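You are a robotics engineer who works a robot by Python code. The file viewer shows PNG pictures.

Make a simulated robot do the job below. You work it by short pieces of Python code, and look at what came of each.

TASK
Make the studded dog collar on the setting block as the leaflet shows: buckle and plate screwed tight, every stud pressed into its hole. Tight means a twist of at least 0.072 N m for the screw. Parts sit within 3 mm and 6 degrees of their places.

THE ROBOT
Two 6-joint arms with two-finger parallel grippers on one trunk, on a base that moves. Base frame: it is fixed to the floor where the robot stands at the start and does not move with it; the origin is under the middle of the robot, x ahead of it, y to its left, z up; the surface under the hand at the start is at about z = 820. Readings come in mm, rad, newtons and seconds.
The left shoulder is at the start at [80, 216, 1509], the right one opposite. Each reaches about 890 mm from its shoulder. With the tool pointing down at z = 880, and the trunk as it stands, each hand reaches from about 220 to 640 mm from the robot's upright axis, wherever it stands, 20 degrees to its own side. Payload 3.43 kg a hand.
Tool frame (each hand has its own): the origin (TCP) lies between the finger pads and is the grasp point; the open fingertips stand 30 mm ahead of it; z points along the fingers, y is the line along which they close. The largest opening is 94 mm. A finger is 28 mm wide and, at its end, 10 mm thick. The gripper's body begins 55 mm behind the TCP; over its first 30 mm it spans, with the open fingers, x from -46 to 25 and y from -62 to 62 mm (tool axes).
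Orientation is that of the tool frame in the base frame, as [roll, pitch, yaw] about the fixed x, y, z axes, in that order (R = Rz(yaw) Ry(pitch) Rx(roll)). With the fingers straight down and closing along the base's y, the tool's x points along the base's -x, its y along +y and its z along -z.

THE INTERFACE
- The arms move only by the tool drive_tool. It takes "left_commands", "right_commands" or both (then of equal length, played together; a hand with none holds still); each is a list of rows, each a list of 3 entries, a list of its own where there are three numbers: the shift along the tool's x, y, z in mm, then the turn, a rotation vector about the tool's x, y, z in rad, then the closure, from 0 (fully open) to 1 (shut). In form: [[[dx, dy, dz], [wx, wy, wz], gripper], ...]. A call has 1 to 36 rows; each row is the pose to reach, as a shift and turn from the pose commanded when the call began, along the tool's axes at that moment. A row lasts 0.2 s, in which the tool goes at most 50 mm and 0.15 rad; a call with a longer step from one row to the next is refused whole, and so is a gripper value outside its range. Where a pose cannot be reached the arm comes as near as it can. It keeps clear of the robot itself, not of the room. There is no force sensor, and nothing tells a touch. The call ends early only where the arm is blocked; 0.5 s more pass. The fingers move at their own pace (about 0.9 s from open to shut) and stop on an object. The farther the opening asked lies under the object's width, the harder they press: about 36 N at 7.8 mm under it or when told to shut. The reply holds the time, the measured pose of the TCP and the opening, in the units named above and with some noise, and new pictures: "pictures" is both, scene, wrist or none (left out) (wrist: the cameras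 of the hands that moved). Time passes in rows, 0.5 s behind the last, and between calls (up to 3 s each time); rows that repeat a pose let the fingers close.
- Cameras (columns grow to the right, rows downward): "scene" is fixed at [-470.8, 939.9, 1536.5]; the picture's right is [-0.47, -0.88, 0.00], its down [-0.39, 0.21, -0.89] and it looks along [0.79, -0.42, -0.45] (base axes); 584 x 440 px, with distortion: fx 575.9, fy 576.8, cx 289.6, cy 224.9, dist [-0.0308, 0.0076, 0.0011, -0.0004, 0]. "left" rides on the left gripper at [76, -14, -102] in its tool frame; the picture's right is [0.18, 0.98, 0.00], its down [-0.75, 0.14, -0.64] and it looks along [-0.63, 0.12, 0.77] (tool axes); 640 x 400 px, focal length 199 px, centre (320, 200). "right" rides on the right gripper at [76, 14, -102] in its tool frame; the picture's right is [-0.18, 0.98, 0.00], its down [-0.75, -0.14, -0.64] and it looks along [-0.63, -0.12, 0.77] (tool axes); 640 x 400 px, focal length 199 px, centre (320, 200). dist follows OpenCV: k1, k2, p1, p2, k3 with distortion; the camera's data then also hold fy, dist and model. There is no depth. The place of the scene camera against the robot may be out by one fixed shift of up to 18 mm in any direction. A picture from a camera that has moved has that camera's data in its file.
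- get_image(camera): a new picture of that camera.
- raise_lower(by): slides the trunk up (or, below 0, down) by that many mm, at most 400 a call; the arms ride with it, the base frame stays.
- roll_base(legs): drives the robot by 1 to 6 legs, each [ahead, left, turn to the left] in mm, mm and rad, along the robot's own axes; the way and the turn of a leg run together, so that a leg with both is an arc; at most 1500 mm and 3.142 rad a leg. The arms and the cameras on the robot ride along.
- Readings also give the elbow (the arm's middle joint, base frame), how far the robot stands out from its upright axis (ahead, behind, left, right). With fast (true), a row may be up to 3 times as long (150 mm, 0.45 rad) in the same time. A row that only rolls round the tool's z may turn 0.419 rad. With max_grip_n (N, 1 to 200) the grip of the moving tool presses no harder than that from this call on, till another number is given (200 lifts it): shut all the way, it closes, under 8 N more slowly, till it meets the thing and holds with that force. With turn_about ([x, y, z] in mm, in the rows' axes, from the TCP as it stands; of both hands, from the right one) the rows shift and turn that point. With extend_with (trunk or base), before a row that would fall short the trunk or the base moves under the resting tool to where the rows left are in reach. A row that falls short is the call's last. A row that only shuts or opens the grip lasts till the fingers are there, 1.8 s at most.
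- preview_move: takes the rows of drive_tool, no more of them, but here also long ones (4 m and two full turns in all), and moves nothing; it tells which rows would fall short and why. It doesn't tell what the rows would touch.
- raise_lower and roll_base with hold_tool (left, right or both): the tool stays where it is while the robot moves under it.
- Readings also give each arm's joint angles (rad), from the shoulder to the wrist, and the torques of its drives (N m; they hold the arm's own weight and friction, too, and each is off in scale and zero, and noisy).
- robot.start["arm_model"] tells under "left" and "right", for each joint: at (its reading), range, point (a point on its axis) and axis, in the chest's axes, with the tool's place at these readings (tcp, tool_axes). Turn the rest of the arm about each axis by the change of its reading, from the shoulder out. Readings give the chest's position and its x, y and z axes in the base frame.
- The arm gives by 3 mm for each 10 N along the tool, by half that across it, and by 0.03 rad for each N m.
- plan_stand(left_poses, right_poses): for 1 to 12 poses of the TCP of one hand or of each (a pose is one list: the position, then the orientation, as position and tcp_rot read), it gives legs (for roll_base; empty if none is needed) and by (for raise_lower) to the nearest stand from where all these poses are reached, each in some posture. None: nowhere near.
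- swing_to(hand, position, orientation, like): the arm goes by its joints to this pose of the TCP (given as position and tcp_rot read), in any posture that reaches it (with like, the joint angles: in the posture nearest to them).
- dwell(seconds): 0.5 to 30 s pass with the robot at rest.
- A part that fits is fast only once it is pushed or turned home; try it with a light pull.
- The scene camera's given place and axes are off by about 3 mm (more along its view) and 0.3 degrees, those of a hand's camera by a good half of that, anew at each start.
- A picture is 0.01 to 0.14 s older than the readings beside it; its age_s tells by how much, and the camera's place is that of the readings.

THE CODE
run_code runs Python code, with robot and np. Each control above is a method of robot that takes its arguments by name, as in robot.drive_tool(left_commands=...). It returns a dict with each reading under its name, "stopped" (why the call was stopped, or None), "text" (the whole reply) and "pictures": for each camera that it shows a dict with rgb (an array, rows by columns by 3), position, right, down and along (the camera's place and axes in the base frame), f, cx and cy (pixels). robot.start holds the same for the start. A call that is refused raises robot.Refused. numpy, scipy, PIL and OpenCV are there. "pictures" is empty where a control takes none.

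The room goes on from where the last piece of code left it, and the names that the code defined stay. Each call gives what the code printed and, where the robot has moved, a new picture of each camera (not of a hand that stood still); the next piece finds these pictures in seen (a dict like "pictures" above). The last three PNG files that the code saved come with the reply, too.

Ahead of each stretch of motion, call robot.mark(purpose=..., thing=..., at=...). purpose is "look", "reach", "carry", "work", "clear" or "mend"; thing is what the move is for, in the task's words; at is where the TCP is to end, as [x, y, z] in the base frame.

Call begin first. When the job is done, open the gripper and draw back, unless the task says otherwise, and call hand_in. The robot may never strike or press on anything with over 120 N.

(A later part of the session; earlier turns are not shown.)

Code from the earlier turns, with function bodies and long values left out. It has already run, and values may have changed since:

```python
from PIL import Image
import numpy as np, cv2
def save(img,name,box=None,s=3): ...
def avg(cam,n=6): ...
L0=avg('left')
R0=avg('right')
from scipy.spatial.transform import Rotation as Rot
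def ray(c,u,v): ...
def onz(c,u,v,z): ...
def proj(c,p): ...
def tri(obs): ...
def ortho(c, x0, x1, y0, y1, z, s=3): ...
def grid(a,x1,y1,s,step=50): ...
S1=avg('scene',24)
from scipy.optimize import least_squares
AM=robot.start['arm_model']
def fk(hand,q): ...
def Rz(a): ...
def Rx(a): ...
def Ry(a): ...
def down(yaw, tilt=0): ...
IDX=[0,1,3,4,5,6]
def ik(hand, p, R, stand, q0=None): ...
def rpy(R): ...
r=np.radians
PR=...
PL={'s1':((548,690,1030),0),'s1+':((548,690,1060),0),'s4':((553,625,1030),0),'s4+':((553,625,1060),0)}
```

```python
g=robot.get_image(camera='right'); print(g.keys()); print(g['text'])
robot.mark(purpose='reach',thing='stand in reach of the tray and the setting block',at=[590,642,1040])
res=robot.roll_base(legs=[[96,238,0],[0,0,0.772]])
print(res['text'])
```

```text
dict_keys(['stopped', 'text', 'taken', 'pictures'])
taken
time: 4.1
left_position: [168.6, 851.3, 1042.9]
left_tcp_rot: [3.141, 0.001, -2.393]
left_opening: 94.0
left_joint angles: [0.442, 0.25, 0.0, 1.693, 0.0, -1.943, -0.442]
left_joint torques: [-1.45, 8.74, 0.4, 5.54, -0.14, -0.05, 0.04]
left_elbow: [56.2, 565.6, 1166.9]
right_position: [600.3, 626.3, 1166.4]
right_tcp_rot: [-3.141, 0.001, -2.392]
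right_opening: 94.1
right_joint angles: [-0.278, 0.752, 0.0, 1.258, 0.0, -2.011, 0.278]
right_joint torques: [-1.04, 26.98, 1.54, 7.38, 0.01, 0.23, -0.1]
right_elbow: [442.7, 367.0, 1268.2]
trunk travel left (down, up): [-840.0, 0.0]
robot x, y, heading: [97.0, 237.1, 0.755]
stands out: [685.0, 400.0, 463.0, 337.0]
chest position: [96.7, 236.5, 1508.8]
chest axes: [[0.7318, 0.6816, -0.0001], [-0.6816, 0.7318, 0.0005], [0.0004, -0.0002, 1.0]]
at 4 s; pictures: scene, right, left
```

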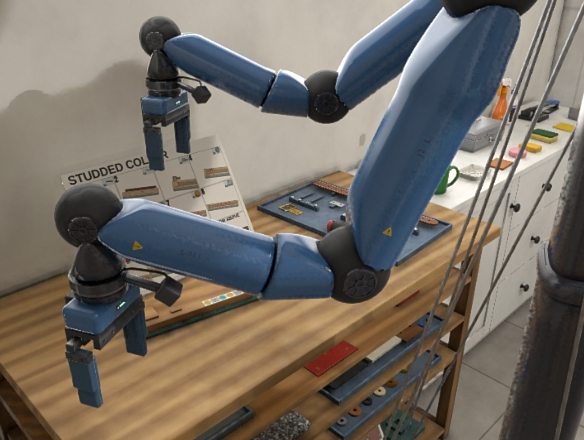

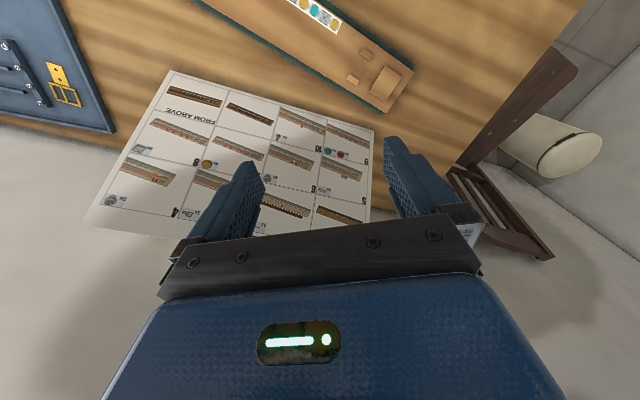

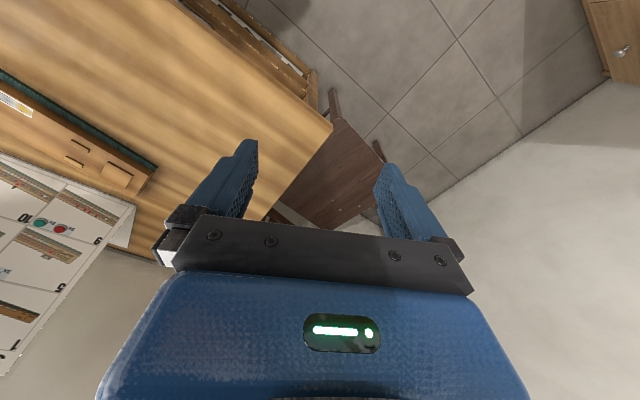

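```python
S2=avg('scene',8); L1=avg('left',5); R1=avg('right',6)
def save180(img,name,box,s):
    a=img['rgb'] if isinstance(img,dict) else img
    im=Image.fromarray(np.asarray(a).clip(0,255).astype(np.uint8)).crop(box)
    im.resize((int(im.width*s),int(im.height*s)),Image.BICUBIC).rotate(180).save(name)
save180(R1,'a.png',(80,0,420,245),4.5)
save180(R1,'b.png',(0,0,140,140),7)
save(S2,'c.png',(250,170,370,250),9)
```

```text
at 4 s; pictures: a.png, b.png, c.png
```

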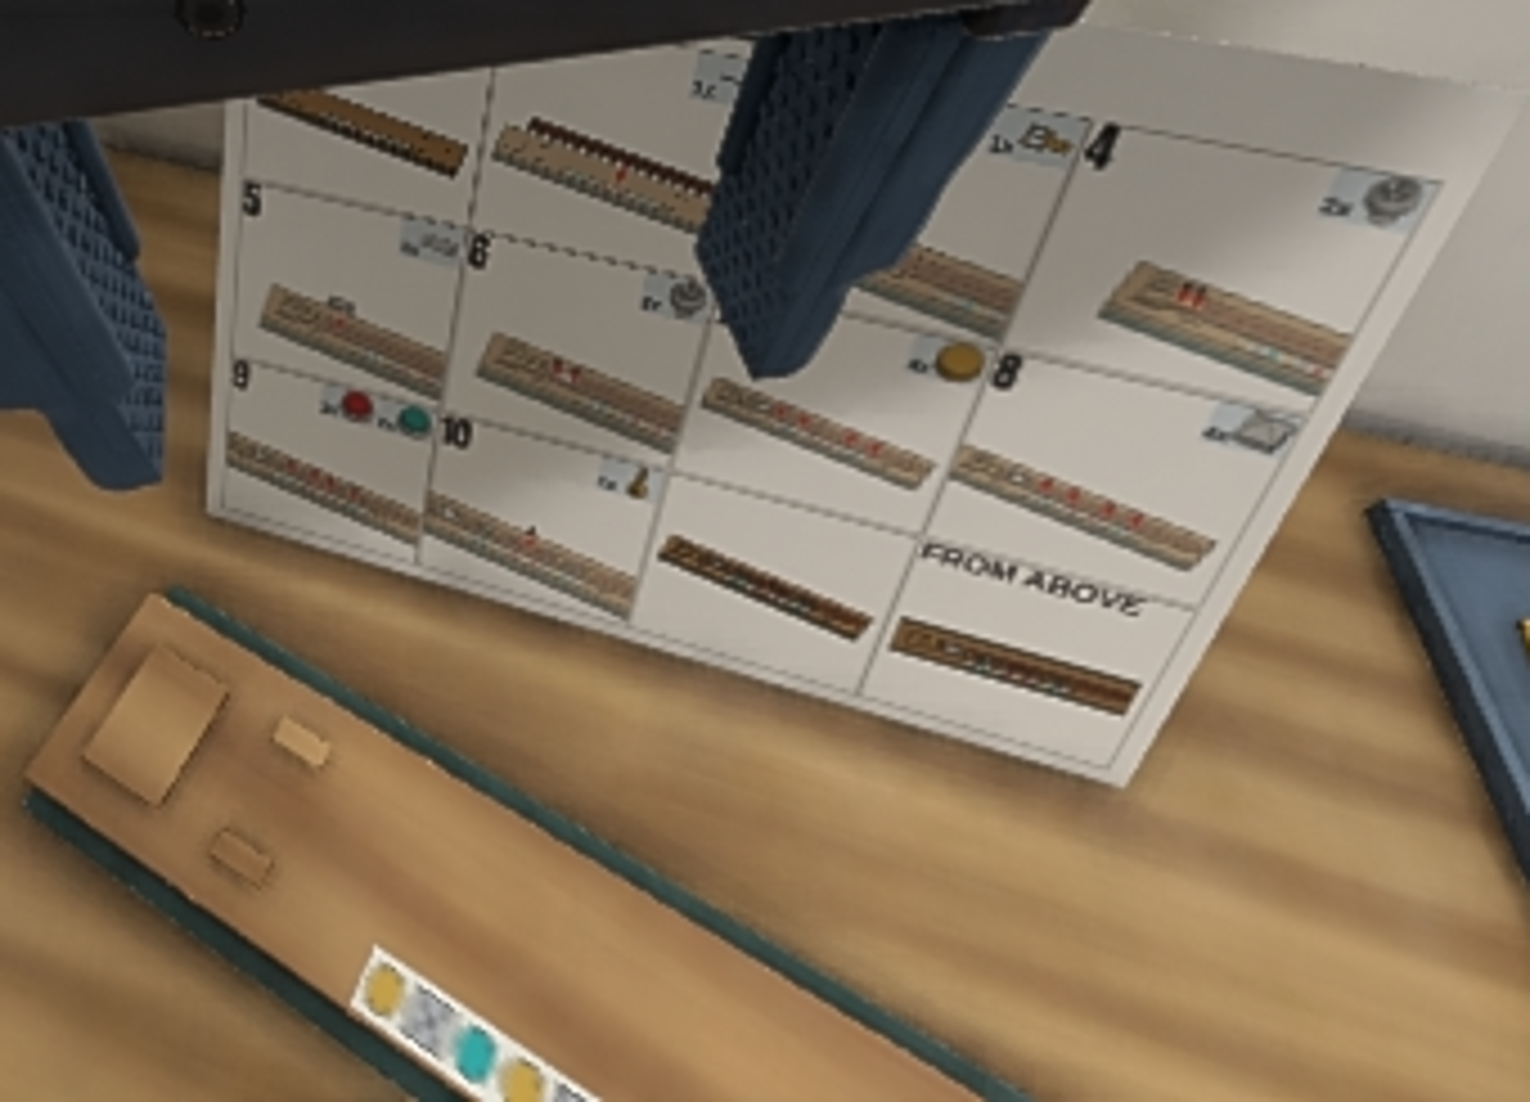

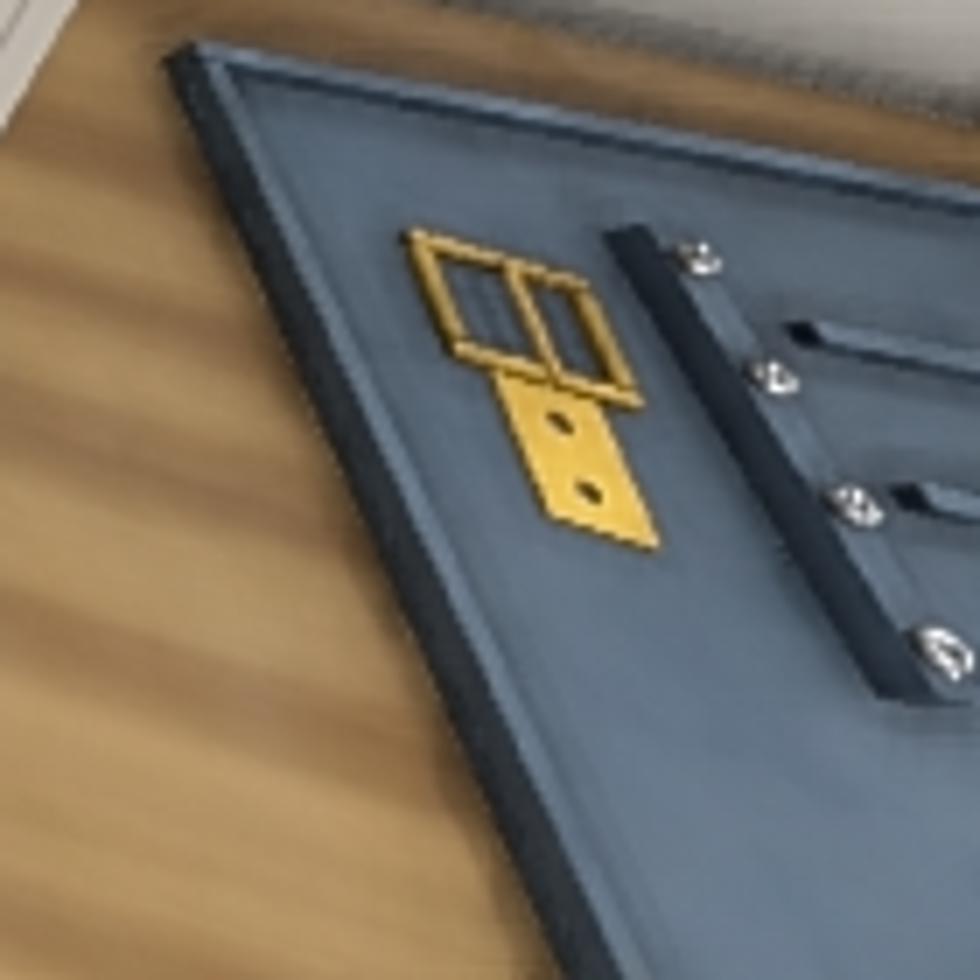

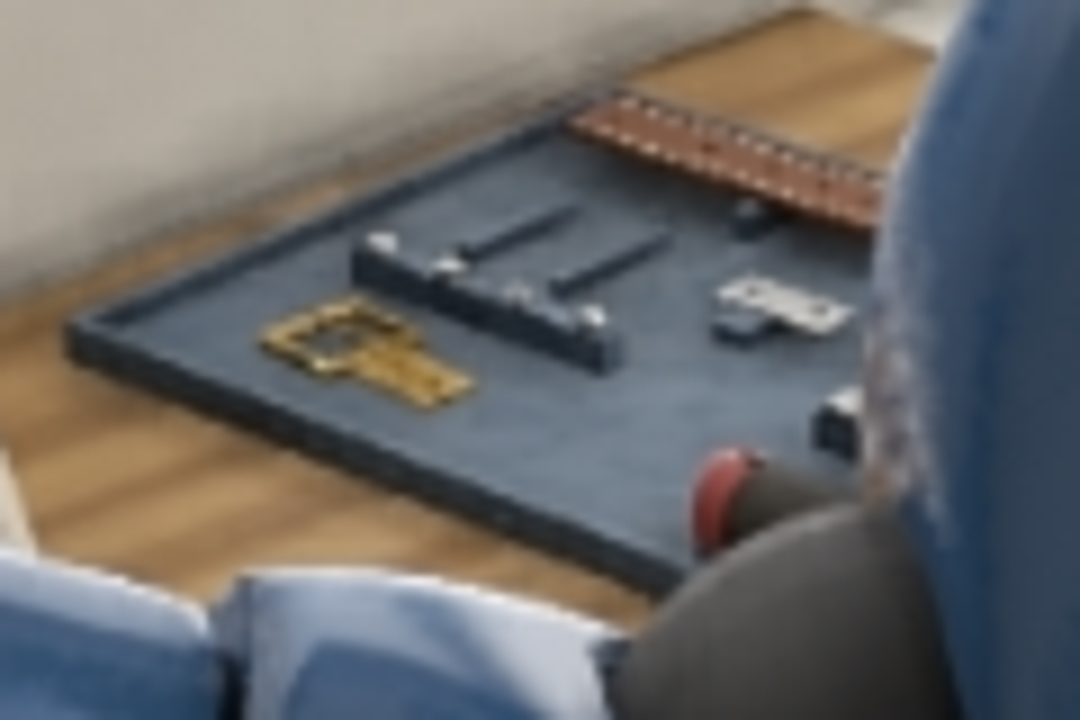

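```python
from scipy.spatial.transform import Slerp
from scipy.interpolate import CubicSpline, PchipInterpolator
last=res
def pose(res,h): return np.array(res[h+'_position'],float), Rot.from_euler('xyz',res[h+'_tcp_rot']).as_matrix()
CMD={h:list(pose(res,h)) for h in ['left','right']}
GR={'left':0.0,'right':0.0}
def clos(w): return float(np.clip(1-w/94.0,0,1))
def yawof(R): 
    a=-R[:,0]; b=R[:,1]; return np.degrees(np.arctan2(-b[0],b[1]))
def plan(h,wps,v=220.,w=0.65,blend=25.,nmin=1,T=None):
    """wps: list of (p,R,grip); None keeps the former. One smooth stroke with rounded corners; returns absolute rows."""
    P=[CMD[h][0]];Rs=[CMD[h][1]];G=[GR[h]]
    for p,R,g in wps:
        P.append(np.array(p,float) if p is not None else P[-1]); Rs.append(R if R is not None else Rs[-1]); G.append(g if g is not None else G[-1])
    P=np.array(P); Q=Rot.from_matrix(np.array(Rs))
    d=np.array([max(np.linalg.norm(P[i+1]-P[i])/v,(Q[i+1]*Q[i].inv()).magnitude()/w,1e-3) for i in range(len(P)-1)])
    s=np.r_[0,np.cumsum(d)]; L=s[-1]
    ramp=min(0.4,L); Tt=L+ramp if T is None else T
    n=max(nmin,int(np.ceil(Tt/0.2-1e-6)))
    t=np.linspace(0,1,2001); a=min(0.5,0.4/(n*0.2)); vel=np.minimum(1,np.minimum(t,1-t)/a); u=np.cumsum(vel); u=(u-u[0])/(u[-1]-u[0])
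    ss=np.interp(np.arange(1,n+1)/n,t,u)*L
    sl=Slerp(s,Q); out=[]; hw=blend/v
    for x in ss:
        k=min(hw,x,L-x); xs=np.linspace(x-k,x+k,9).clip(0,L)
        p=np.array([np.interp(xs,s,P[:,j]).mean() for j in range(3)])
        out.append((p,sl(xs).mean().as_matrix(),float(np.interp(x,s,G))))
    return out
def rel(h,rows):
    p0,R0_=CMD[h]
    return [[list(map(float,R0_.T@(p-p0))),list(map(float,Rot.from_matrix(R0_.T@R).as_rotvec())),float(np.clip(g,0,1))] for p,R,g in rows]
def show(res,hs):
    for h in hs:
        p,R=pose(res,h); print(h,'at',p,'off cmd',p-CMD[h][0],'rot off',Rot.from_matrix(R@CMD[h][1].T).as_rotvec()*57.3,'yaw %.1f'%yawof(R),'open',res[h+'_opening'],'q',np.array(res[h+'_joint angles']),'tq',res[h+'_joint torques'])
    print('t',res['time'],'chest z',res['chest position'][2],'stopped',res['stopped'])
def run(quiet=False,**kw):
    global last
    rows={h:list(kw.pop(h)) for h in ['left','right'] if h in kw}
    n=max(len(x) for x in rows.values())
    for h in rows: rows[h]+= [rows[h][-1]]*(n-len(rows[h]))
    for i in range(0,n,36):
        a={h+'_commands':rel(h,rows[h][i:i+36]) for h in rows}
        last=robot.drive_tool(**a,**kw)
        for h in rows:
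            p,R,g=rows[h][i:i+36][-1]; CMD[h]=[np.array(p),np.array(R)]; GR[h]=g
        if last['stopped']: print('STOPPED',last['text']); break
    if not quiet: show(last,rows.keys())
    return last
def prev(**kw):
    a={h+'_commands':rel(h,kw[h][:36]) for h in kw}; print(len(list(kw.values())[0]),'rows:',robot.preview_move(**a)['text'])
BR=tri([(R1,170,70.3),(R0,538.5,93.5)]); BL=tri([(R1,374,131),(L0,480.5,205.5)]); TR=tri([(R1,81,225.5),(S1,218,134)])
print(BR,BL,TR)
robot.mark(purpose='reach',thing='strap (trunk down to working height)',at=[600,626,1041])
last=robot.raise_lower(by=-125)
print(last['text'])
for h in CMD: CMD[h]=list(pose(last,h))
```

```text
(array([732.6 , 374.25, 821.91]), [0.12, 0.12]) (array([612.15, 780.28, 825.43]), [0.23, 0.23]) (array([ 848.57,  440.23, 1097.87]), [7.52, 7.52])
time: 6.2
left_position: [168.1, 852.6, 917.6]
left_tcp_rot: [-3.141, -0.001, -2.392]
left_opening: 94.0
left_joint angles: [0.442, 0.25, 0.0, 1.693, 0.0, -1.943, -0.442]
left_joint torques: [-1.4, 8.23, 0.39, 5.29, -0.07, 0.02, 0.01]
left_elbow: [50.9, 564.6, 1040.8]
right_position: [599.5, 626.7, 1041.6]
right_tcp_rot: [-3.142, 0.0, -2.393]
right_opening: 94.1
right_joint angles: [-0.278, 0.752, 0.0, 1.258, 0.0, -2.011, 0.278]
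right_joint torques: [-0.37, 27.38, 1.27, 7.3, -0.06, 0.23, -0.06]
right_elbow: [444.4, 367.5, 1146.3]
trunk travel left (down, up): [-715.0, 125.0]
robot x, y, heading: [96.9, 237.1, 0.753]
stands out: [685.0, 400.0, 463.0, 336.0]
chest position: [95.2, 234.6, 1384.3]
chest axes: [[0.732, 0.6813, -0.0001], [-0.6813, 0.732, -0.0001], [0.0, 0.0001, 1.0]]
at 6 s; pictures: scene, right, left
```

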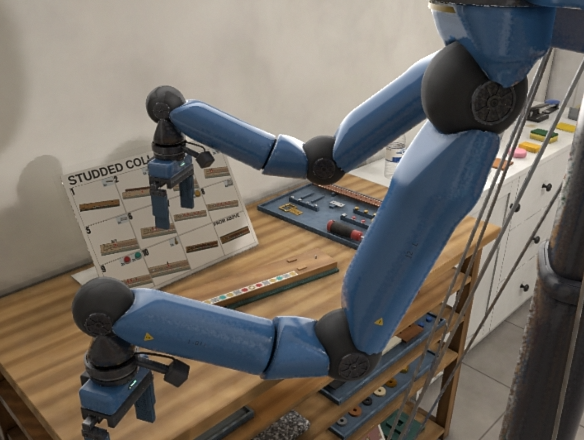

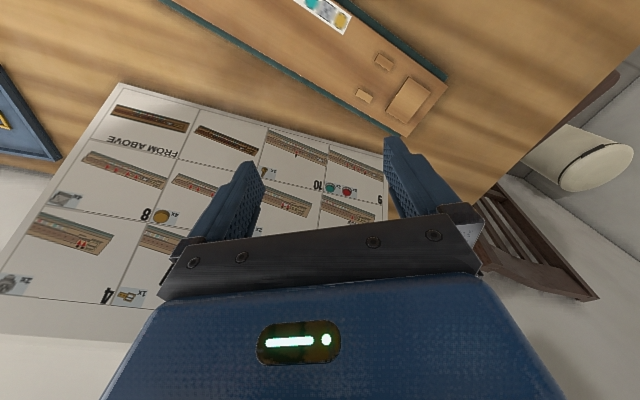

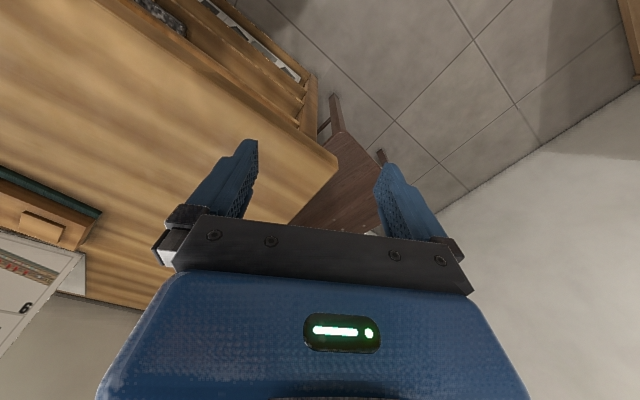

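```python
R2=avg('right',8); L2=avg('left',5)
bl=np.array([612.15,780.28,823.]); br=np.array([732.6,374.25,823.])
eu=(br-bl)/np.linalg.norm(br-bl); nn=np.array([-eu[1],eu[0],0])
lean=np.radians(22); ev=nn*np.sin(lean)+np.array([0,0,np.cos(lean)])
def leaf(c,u0,u1,v0,v1,s):
    U,V=np.meshgrid(np.arange(u0,u1,1/s),np.arange(v1,v0,-1/s))
    uv=proj(c,bl+U[...,None]*eu+V[...,None]*ev).astype(np.float32)
    return (cv2.remap(c['rgb'].astype(np.float32),uv[...,0],uv[...,1],cv2.INTER_CUBIC)*1.35).clip(0,255)
save(leaf(R2,0,424,0,300,3.7),'a.png',s=1)
save(leaf(R2,100,424,0,110,5),'b.png',s=1)
save180(R2,'c.png',(150,0,470,150),5)
```

```text
at 6 s; pictures: a.png, b.png, c.png
```

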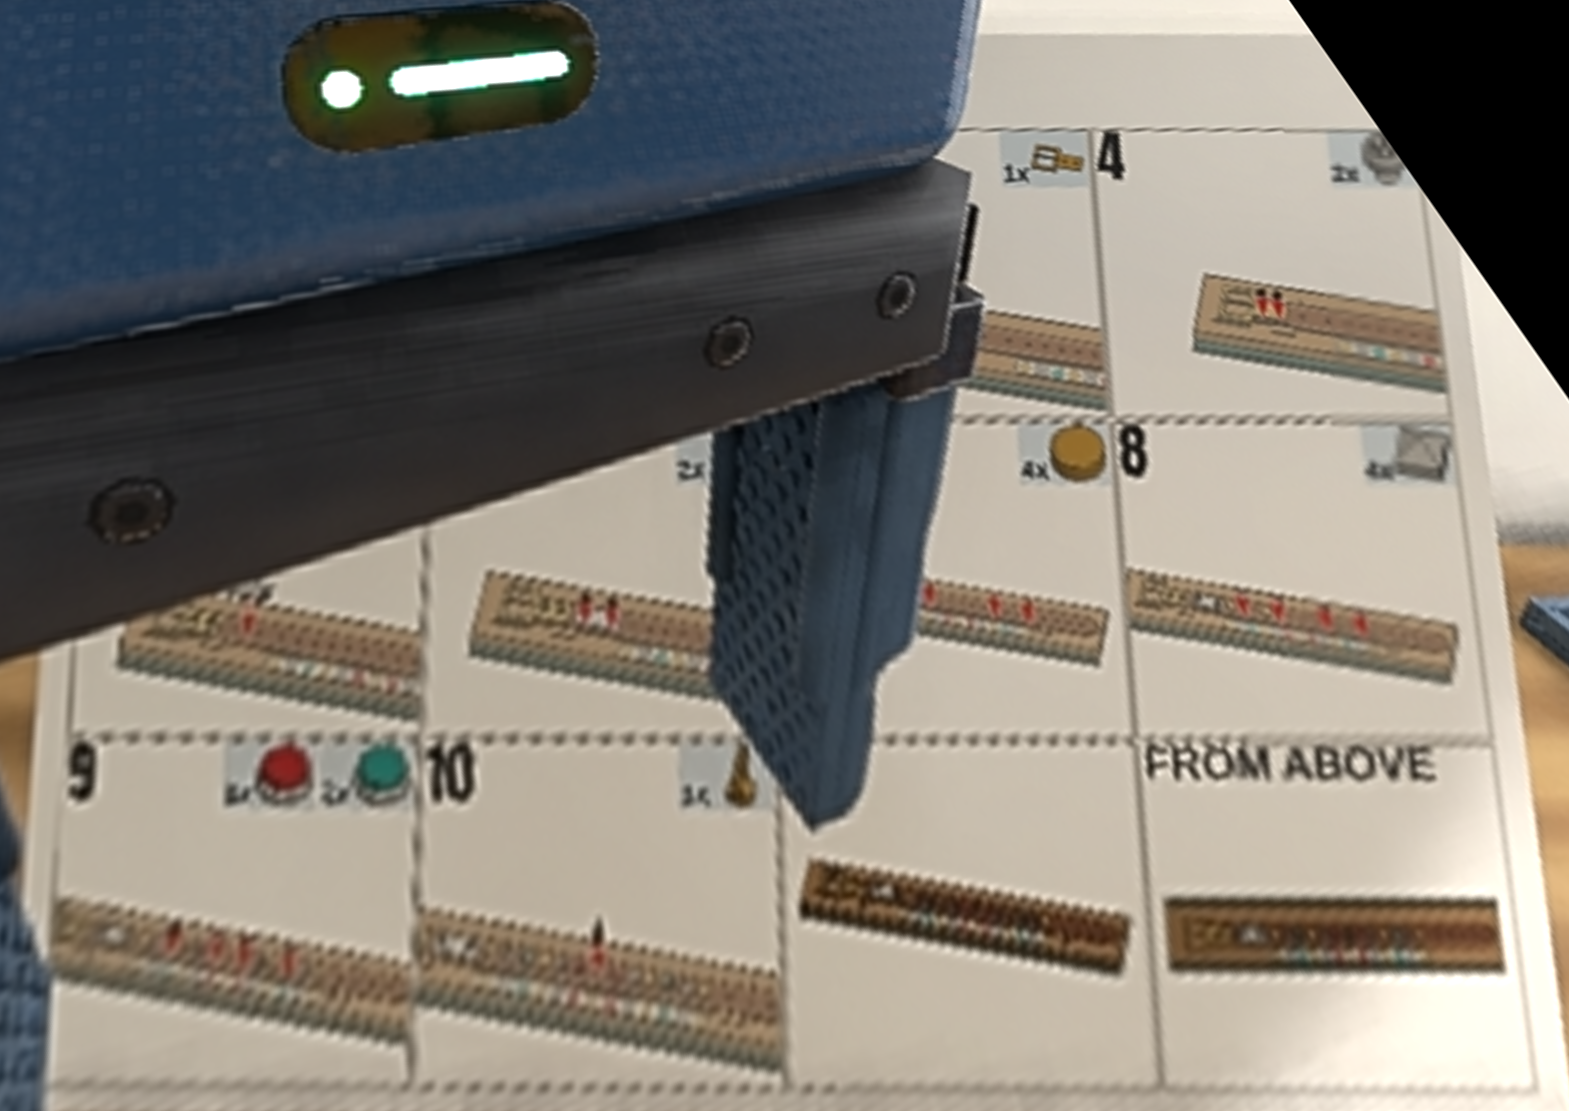

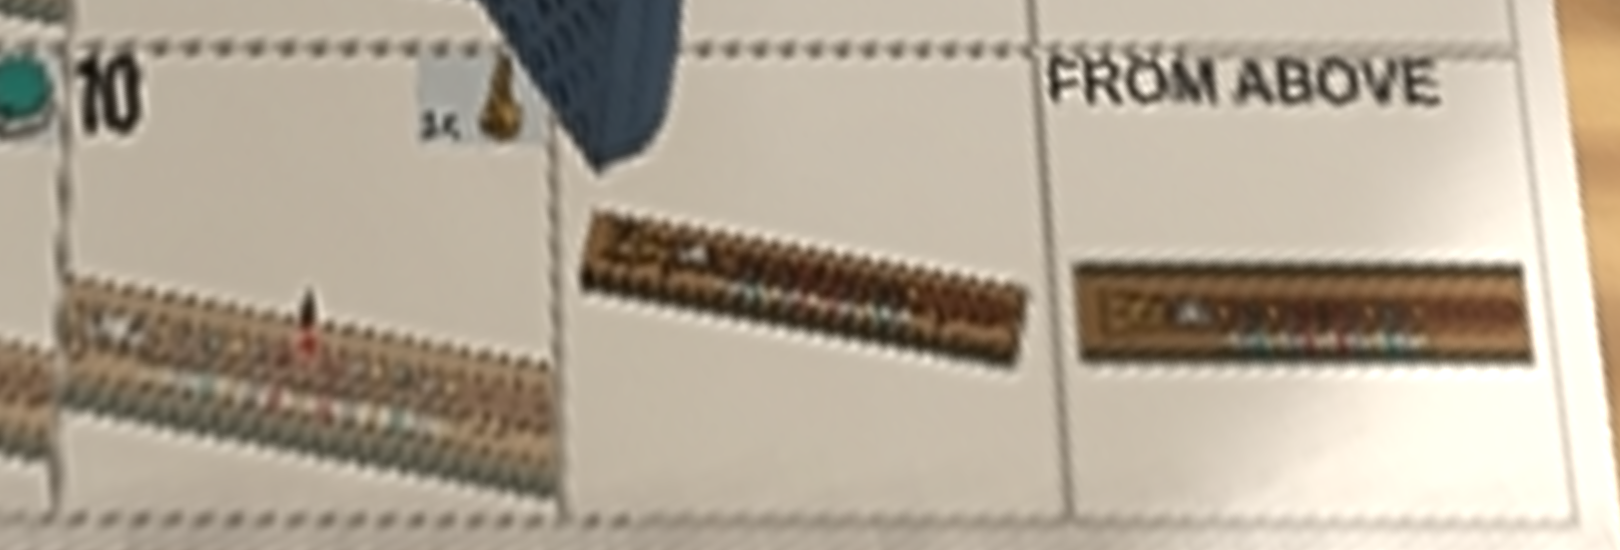

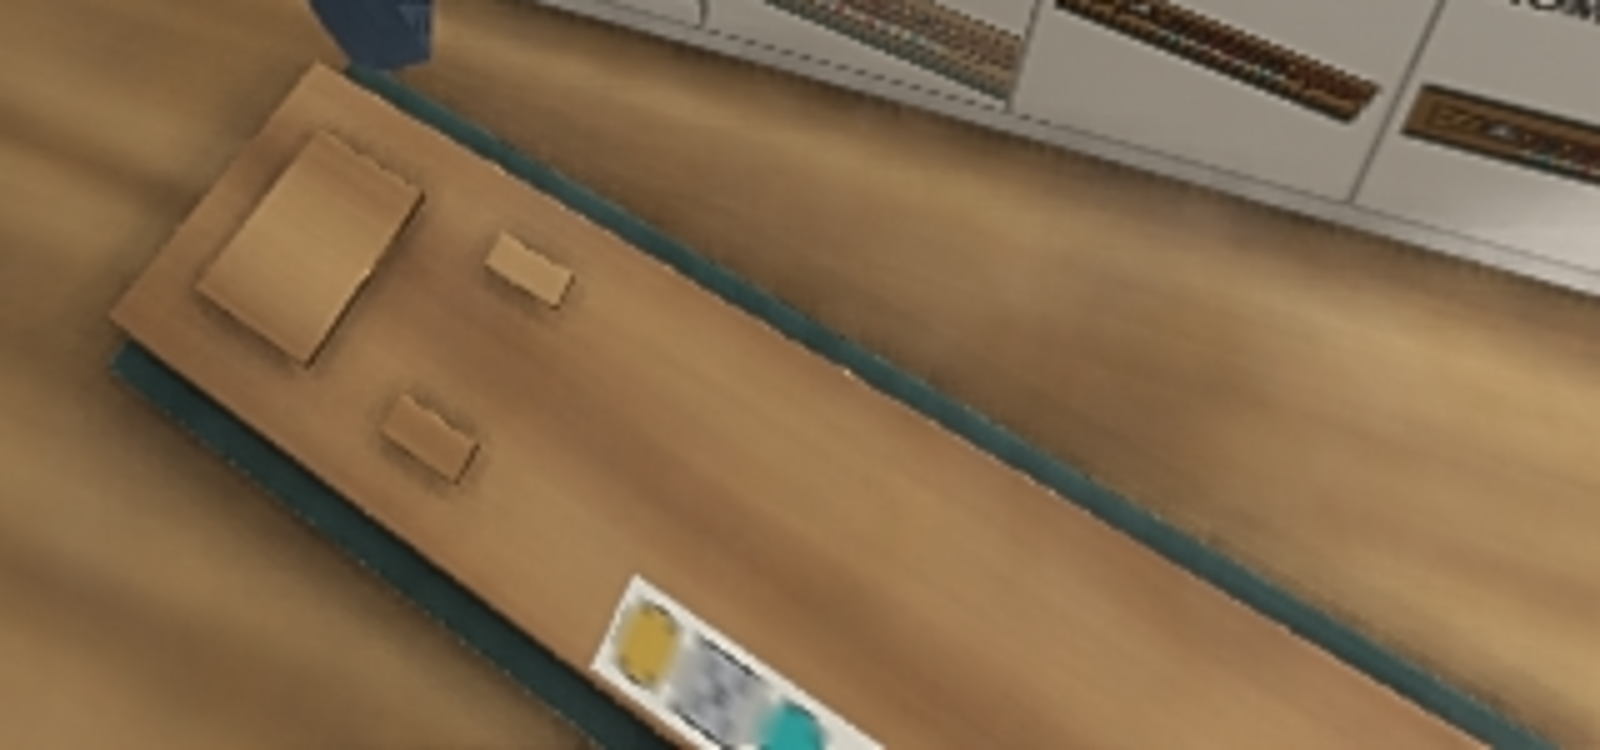

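```python
Ls=[robot.get_image(camera='right')['pictures']['right'] for i in range(8)]
np.set_printoptions(precision=4)
for l in Ls: print(l['position'],l['right'],l['along'])
np.set_printoptions(precision=2)
for rs in [robot.start,res,last]:
  for h in ['left','right']:
    p,R=pose(rs,h); c=rs['pictures'].get(h) or seen[h]
    C=np.array([c['right'],c['down'],c['along']]).T
    print(h,R.T@(c['position']-p),np.round(Rot.from_matrix(R.T@C).as_rotvec(),4).tolist())
rows=plan('right',[((612,470,985),down(r(5)),clos(60))])
prev(right=rows)
```

```text
[ 534.7  585.6 1144.4] [-0.5347  0.8451  0.0011] [ 0.5426  0.3443 -0.7661]
[ 534.7  585.6 1144.4] [-0.5347  0.8451  0.0011] [ 0.5426  0.3443 -0.7661]
[ 534.7  585.6 1144.4] [-0.5347  0.8451  0.0011] [ 0.5426  0.3443 -0.7661]
[ 534.7  585.6 1144.4] [-0.5347  0.8451  0.0011] [ 0.5426  0.3443 -0.7661]
[ 534.7  585.6 1144.4] [-0.5347  0.8451  0.0011] [ 0.5426  0.3443 -0.7661]
[ 534.7  585.6 1144.4] [-0.5347  0.8451  0.0011] [ 0.5426  0.3443 -0.7661]
[ 534.7  585.6 1144.4] [-0.5347  0.8451  0.0011] [ 0.5426  0.3443 -0.7661]
[ 534.7  585.6 1144.4] [-0.5347  0.8451  0.0011] [ 0.5426  0.3443 -0.7661]
left [  76.51  -14.29 -103.53] [-0.5812, -0.4814, 1.3244]
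right [  76.91   14.69 -102.22] [-0.5067, -0.6093, 1.6781]
left [ 76.31 -13.08  20.82] [-0.5786, -0.4803, 1.3246]
right [75.77 14.92 21.92] [-0.5066, -0.608, 1.6771]
left [  76.93  -14.35 -104.31] [-0.5807, -0.4815, 1.3254]
right [  75.45   14.03 -102.79] [-0.507, -0.6092, 1.6756]
8 rows: right hand would fall short: row 2, 3, 4, 5, 6, 7, 8 (row 2: joint 5 at its end (1 is at the shoulder); short by 22.0 mm and 0.087 rad; the last pose is in reach with the trunk moved by 50.0 mm; with extend_with the robot looks for a place from which the rows are in reach)
at 6 s; pictures: scene
```

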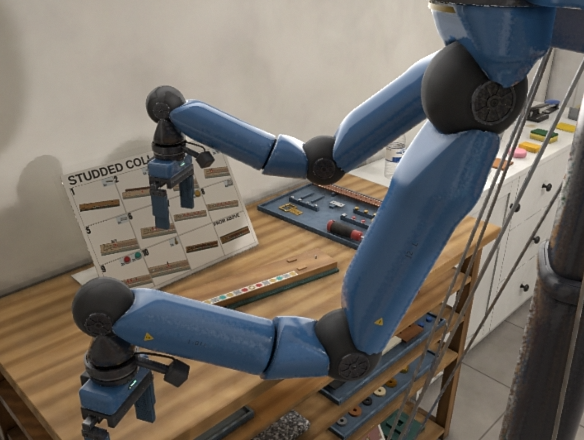

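```python
STAND=(96.0,236.0,0.7497)
def chk(h,rows,z=None):
    z=z or last['chest position'][2]; q=np.array(last[h+'_joint angles']); out=[]
    for p,R,g in rows:
        q,e,el=ik(h,p,R,STAND+(z,),q); out.append((round(e,1),round(q[5],2),round(q[6],2),round(q[3],2)))
    return out
rows=plan('right',[((615,480,940),down(r(8)),clos(60))])
print(chk('right',rows)); prev(right=rows)
rows=plan('right',[((618,480,950),down(r(12),r(10)),clos(60))])
print(chk('right',rows)); prev(right=rows)
```

```text
[(1.7, np.float64(-2.01), np.float64(0.3), np.float64(1.28)), (3.2, np.float64(-2.01), np.float64(0.37), np.float64(1.36)), (2.9, np.float64(-2.01), np.float64(0.46), np.float64(1.44)), (0.5, np.float64(-2.01), np.float64(0.54), np.float64(1.51)), (0.0, np.float64(-1.99), np.float64(0.62), np.float64(1.56)), (0.0, np.float64(-1.97), np.float64(0.68), np.float64(1.6)), (0.0, np.float64(-1.96), np.float64(0.7), np.float64(1.61))]
7 rows: right hand would fall short: row 2, 3 (row 2: joint 5 at its end (1 is at the shoulder); short by 9.0 mm and 0.035 rad; another posture of the arm reaches the last pose; with extend_with the robot looks for a place from which the rows are in reach)
[(1.1, np.float64(-2.01), np.float64(0.3), np.float64(1.29)), (0.5, np.float64(-2.01), np.float64(0.35), np.float64(1.39)), (0.0, np.float64(-1.99), np.float64(0.42), np.float64(1.5)), (0.0, np.float64(-1.97), np.float64(0.49), np.float64(1.59)), (0.0, np.float64(-1.93), np.float64(0.56), np.float64(1.67)), (0.0, np.float64(-1.89), np.float64(0.61), np.float64(1.71)), (0.0, np.float64(-1.88), np.float64(0.63), np.float64(1.73))]
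7 rows: every row is in reach
at 6 s; pictures: scene
```

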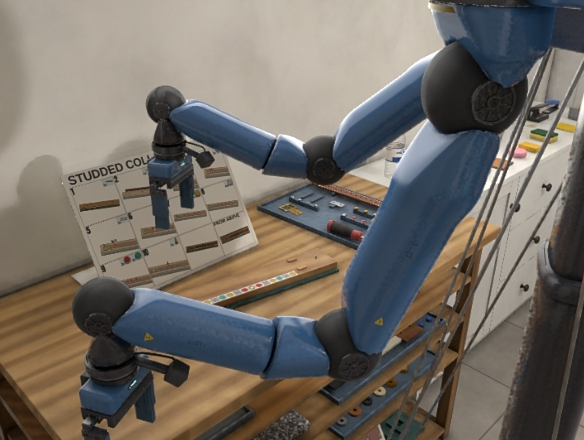

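```python
MNT={'right':(np.array([76.,14,-102.5]),Rot.from_rotvec([-0.5068,-0.6088,1.677]).as_matrix()),'left':(np.array([76.,-14,-102.5]),Rot.from_rotvec([-0.5805,-0.4812,1.3248]).as_matrix())}
def camat(h,p,R):
    t,C=MNT[h]; M=R@C
    return dict(position=np.array(p)+R@t,right=M[:,0],down=M[:,1],along=M[:,2],f=198.6,cx=320.,cy=200.)
pts=np.array([[575,300,848],[550,355,848],[590,360,848],[520,670,848],[560,675,848],[540,730,848],[520,600,848],[538,385,848]])
for p,yw,tl in [((600,470,950),12,8),((595,470,948),12,8),((595,470,948),18,8)]:
    print(proj(camat('right',p,down(r(yw),r(tl))),pts).round().tolist())
rows=plan('right',[((590,470,945),down(r(15),r(8)),clos(60))])
print(proj(camat('right',*rows[-1][:2]),pts).round().tolist())
prev(right=rows)
```

```text
[[121.0, 86.0], [171.0, 52.0], [200.0, 105.0], [593.0, 13.0], [551.0, 75.0], [637.0, 49.0], [501.0, 10.0], [204.0, 34.0]]
[[124.0, 93.0], [174.0, 61.0], [201.0, 111.0], [589.0, 23.0], [548.0, 83.0], [633.0, 57.0], [498.0, 20.0], [206.0, 43.0]]
[[113.0, 70.0], [173.0, 42.0], [197.0, 99.0], [570.0, 57.0], [531.0, 107.0], [602.0, 93.0], [494.0, 44.0], [210.0, 28.0]]
[[120.0, 90.0], [174.0, 60.0], [200.0, 112.0], [576.0, 49.0], [537.0, 102.0], [614.0, 83.0], [494.0, 41.0], [209.0, 45.0]]
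7 rows: right hand would fall short: row 2 (row 2: joint 5 at its end (1 is at the shoulder); short by 10.0 mm and 0.017 rad; another posture of the arm reaches the last pose; with extend_with the robot looks for a place from which the rows are in reach)
at 6 s; pictures: scene
```

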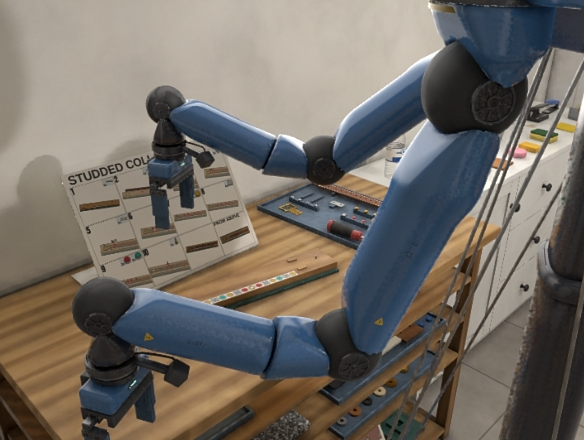

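```python
rows=plan('right',[((602,560,985),down(r(31),r(5)),clos(80)),((594,470,945),down(r(15),r(8)),clos(60))],blend=60)
pv=robot.preview_move(right_commands=rel('right',rows))['text']; print(pv)
if 'every row' in pv:
    robot.mark(purpose='reach',thing='strap (passing over the setting block)',at=[594,470,945])
    run(right=rows)
    R3=avg('right',6)
    print(R3['position'],camat('right',*pose(last,'right'))['position'],camat('right',*CMD['right'])['position'])
    save180(R3,'a.png',(60,0,360,150),5); save180(R3,'b.png',(340,0,640,150),5)
    save(leaf(R3,0,424,0,300,3.7),'c.png',s=1)
```

```text
every row is in reach
right at [595.4 469.6 943.5] off cmd [ 1.4 -0.4 -1.5] rot off [ 0.17  0.14 -0.1 ] yaw 14.9 open 64.8 q [-0.14  0.24  0.    1.78 -0.08 -1.91  0.6 ] tq [-0.83, 19.13, 1.67, 7.07, -0.09, 0.44, -0.02]
t 8.4 chest z 1384.2 stopped None
[ 503.7  460.4 1035.2] [ 505.51  459.83 1034.62] [ 503.9   460.35 1035.93]
at 8 s; pictures: scene, right, a.png, b.png, c.png
```

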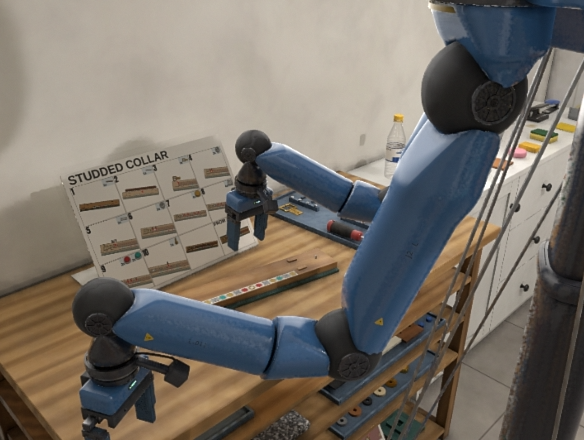

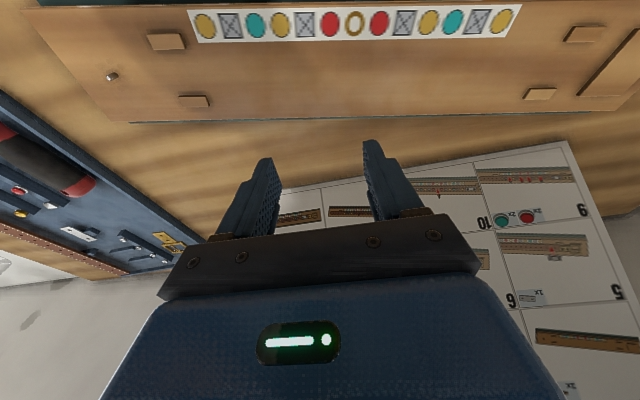

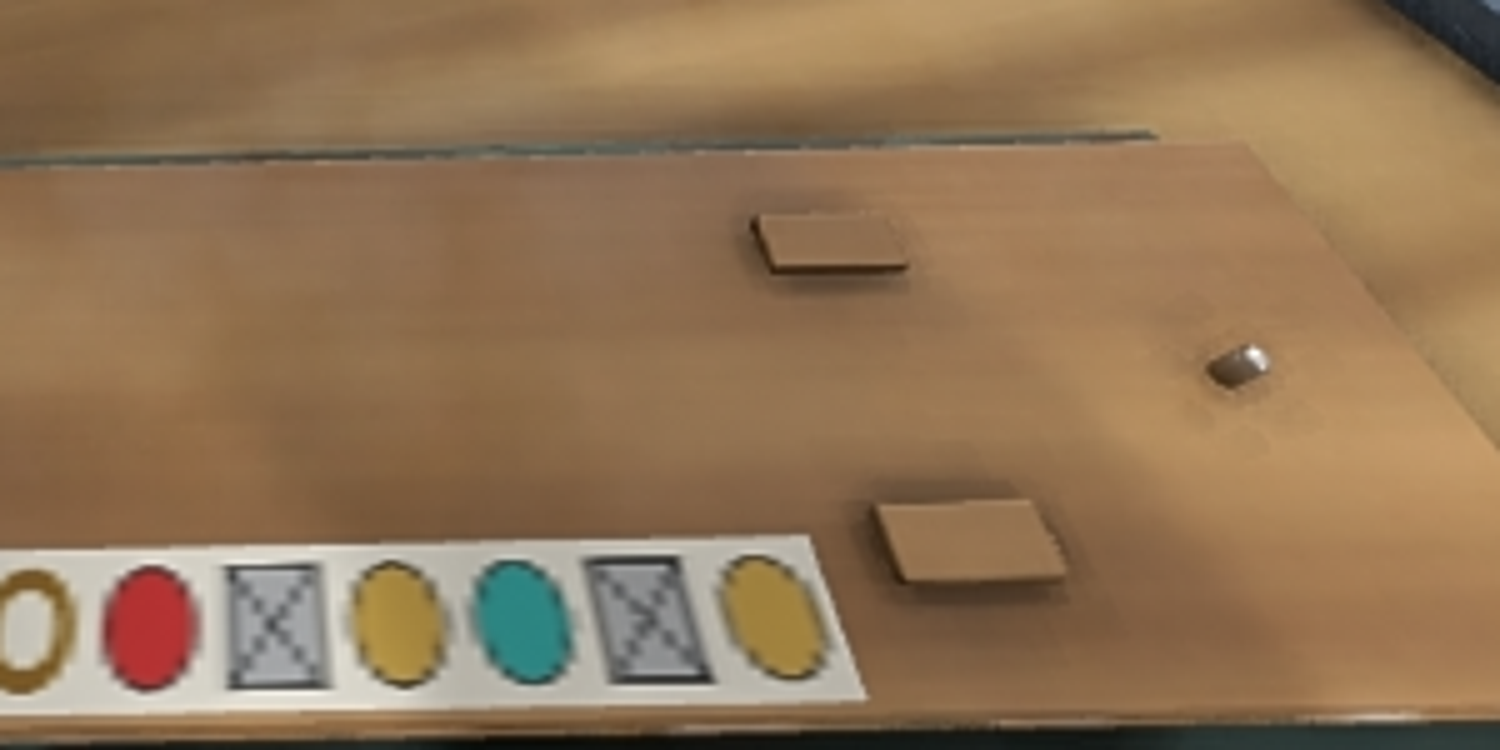

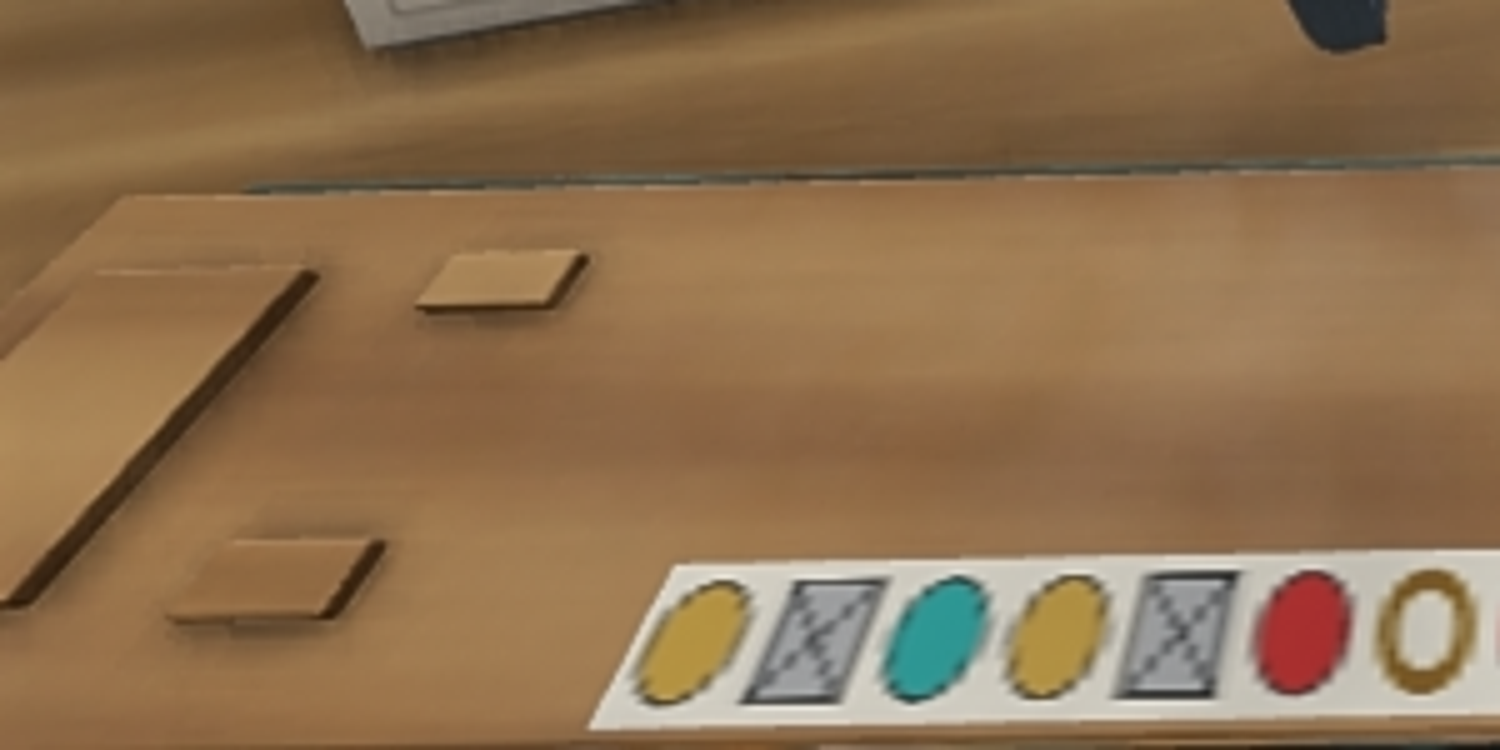

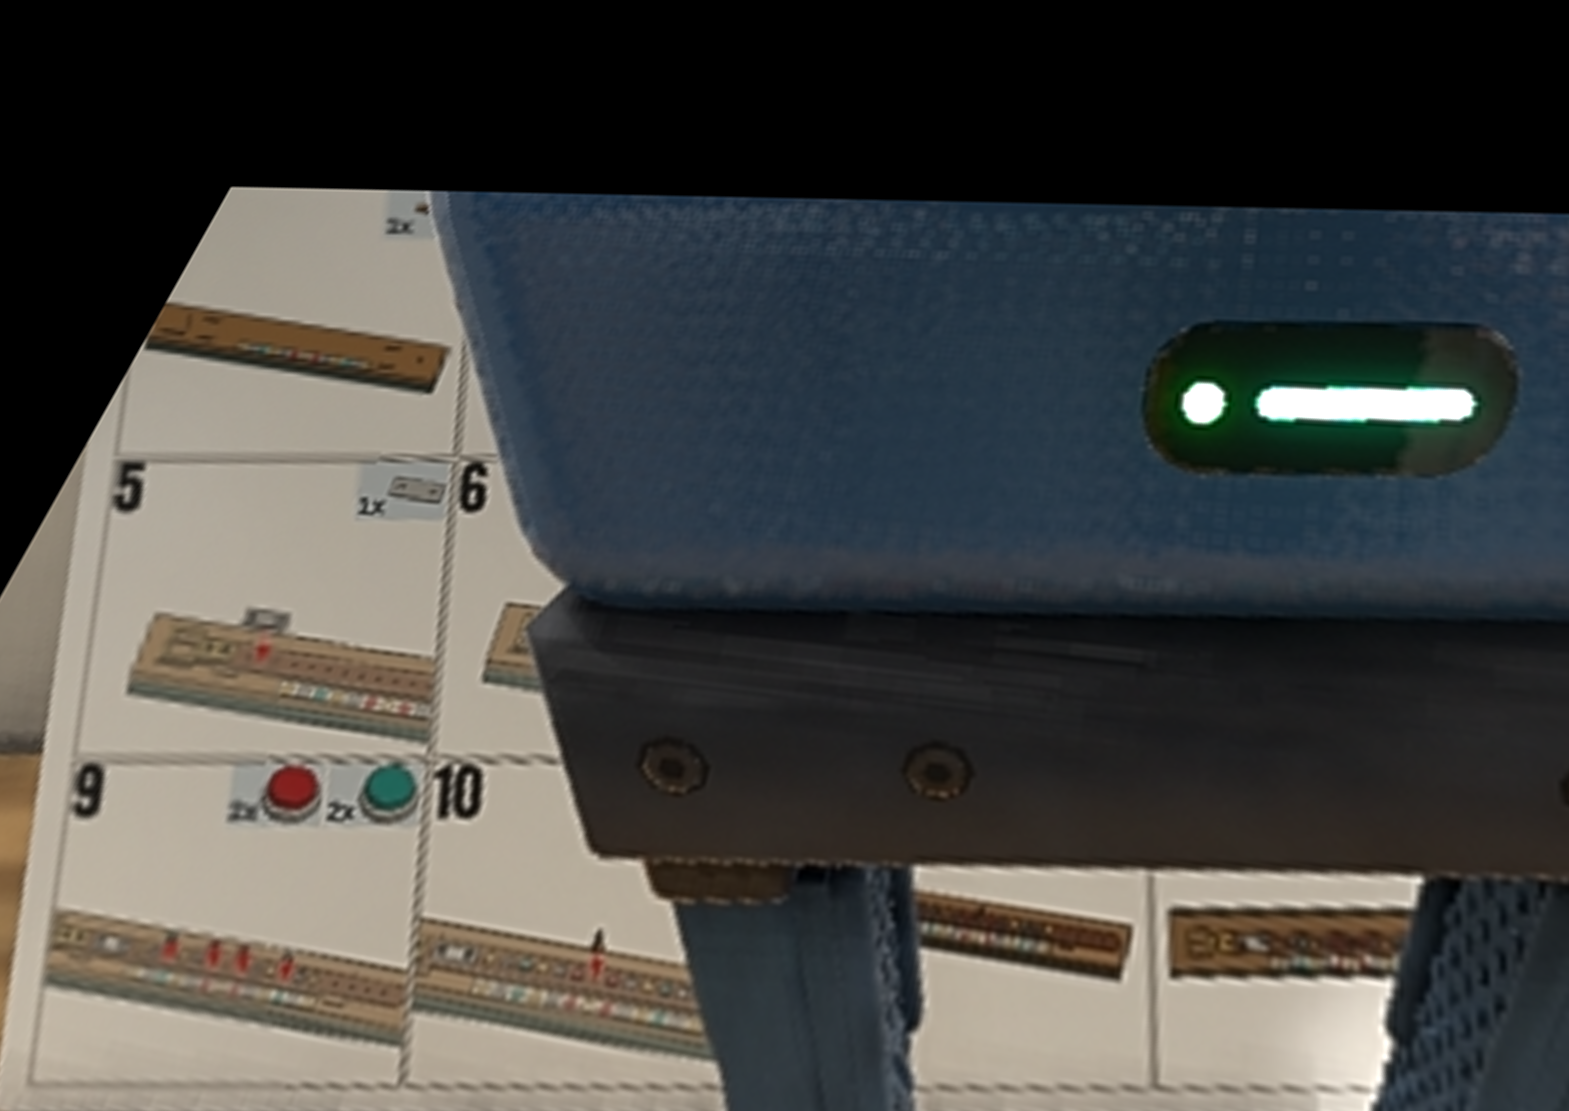

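```python
def rect(c,o,yaw,a0,a1,b0,b1,s,dz=0):
    """plane through o; a along yaw (to the picture's left), b across (yaw-90, picture's up)"""
    ea=np.array([np.cos(yaw),np.sin(yaw),0]); eb=np.array([np.sin(yaw),-np.cos(yaw),0])
    A,B=np.meshgrid(np.arange(a1,a0,-1/s),np.arange(b1,b0,-1/s))
    Pw=np.array(o,float)+np.array([0,0,dz])+A[...,None]*ea+B[...,None]*eb
    uv=proj(c,Pw).astype(np.float32)
    im=cv2.remap(np.asarray(c['rgb']).astype(np.float32),uv[...,0],uv[...,1],cv2.INTER_CUBIC).clip(0,255)
    return im,A,B,Pw
def ticks(im,A,B,step=10):
    im=np.ascontiguousarray(im.astype(np.uint8)); s=1/(A[0,0]-A[0,1])
    for a in np.arange(np.floor(A[0,0]/step)*step,A[0,-1],-step):
        x=int(round((A[0,0]-a)*s)); cv2.line(im,(x,0),(x,8),(255,255,0),1); cv2.putText(im,'%g'%a,(x-12,20),0,0.38,(255,255,0),1)
    for b in np.arange(np.floor(B[0,0]/step)*step,B[-1,0],-step):
        y=int(round((B[0,0]-b)*s)); cv2.line(im,(0,y),(8,y),(255,255,0),1); cv2.putText(im,'%g'%b,(10,y+4),0,0.38,(255,255,0),1)
    return im
a=tri([(R3,205.5,26),(L0,303.7,143.8)]); b=tri([(R3,501.5,21.5),(L0,432.3,155),(R2,341,20.5),(R1,335,25.5)]); print(a,b)
o=(a[0]+b[0])/2; yb=np.arctan2(*(b[0]-a[0])[1::-1]); print(o,np.degrees(yb),np.linalg.norm(b[0]-a[0])/12)
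ims=[ticks(*rect(c,o,yb,-250,280,-25,85,3)[:3],20) for c in [R3,L0,R2,R1,L1,L2,S1]]
save(np.vstack(ims[:4]),'a.png',s=1); save(np.vstack(ims[4:]),'b.png',s=1)
```

```text
(array([530.51, 387.78, 852.18]), [1.14, 1.14]) (array([513.23, 600.32, 844.67]), [0.98, 1.75, 0.84, 1.44])
[521.87 494.05 848.43] 94.64900605520556 17.780832498608294
at 8 s; pictures: a.png, b.png
```

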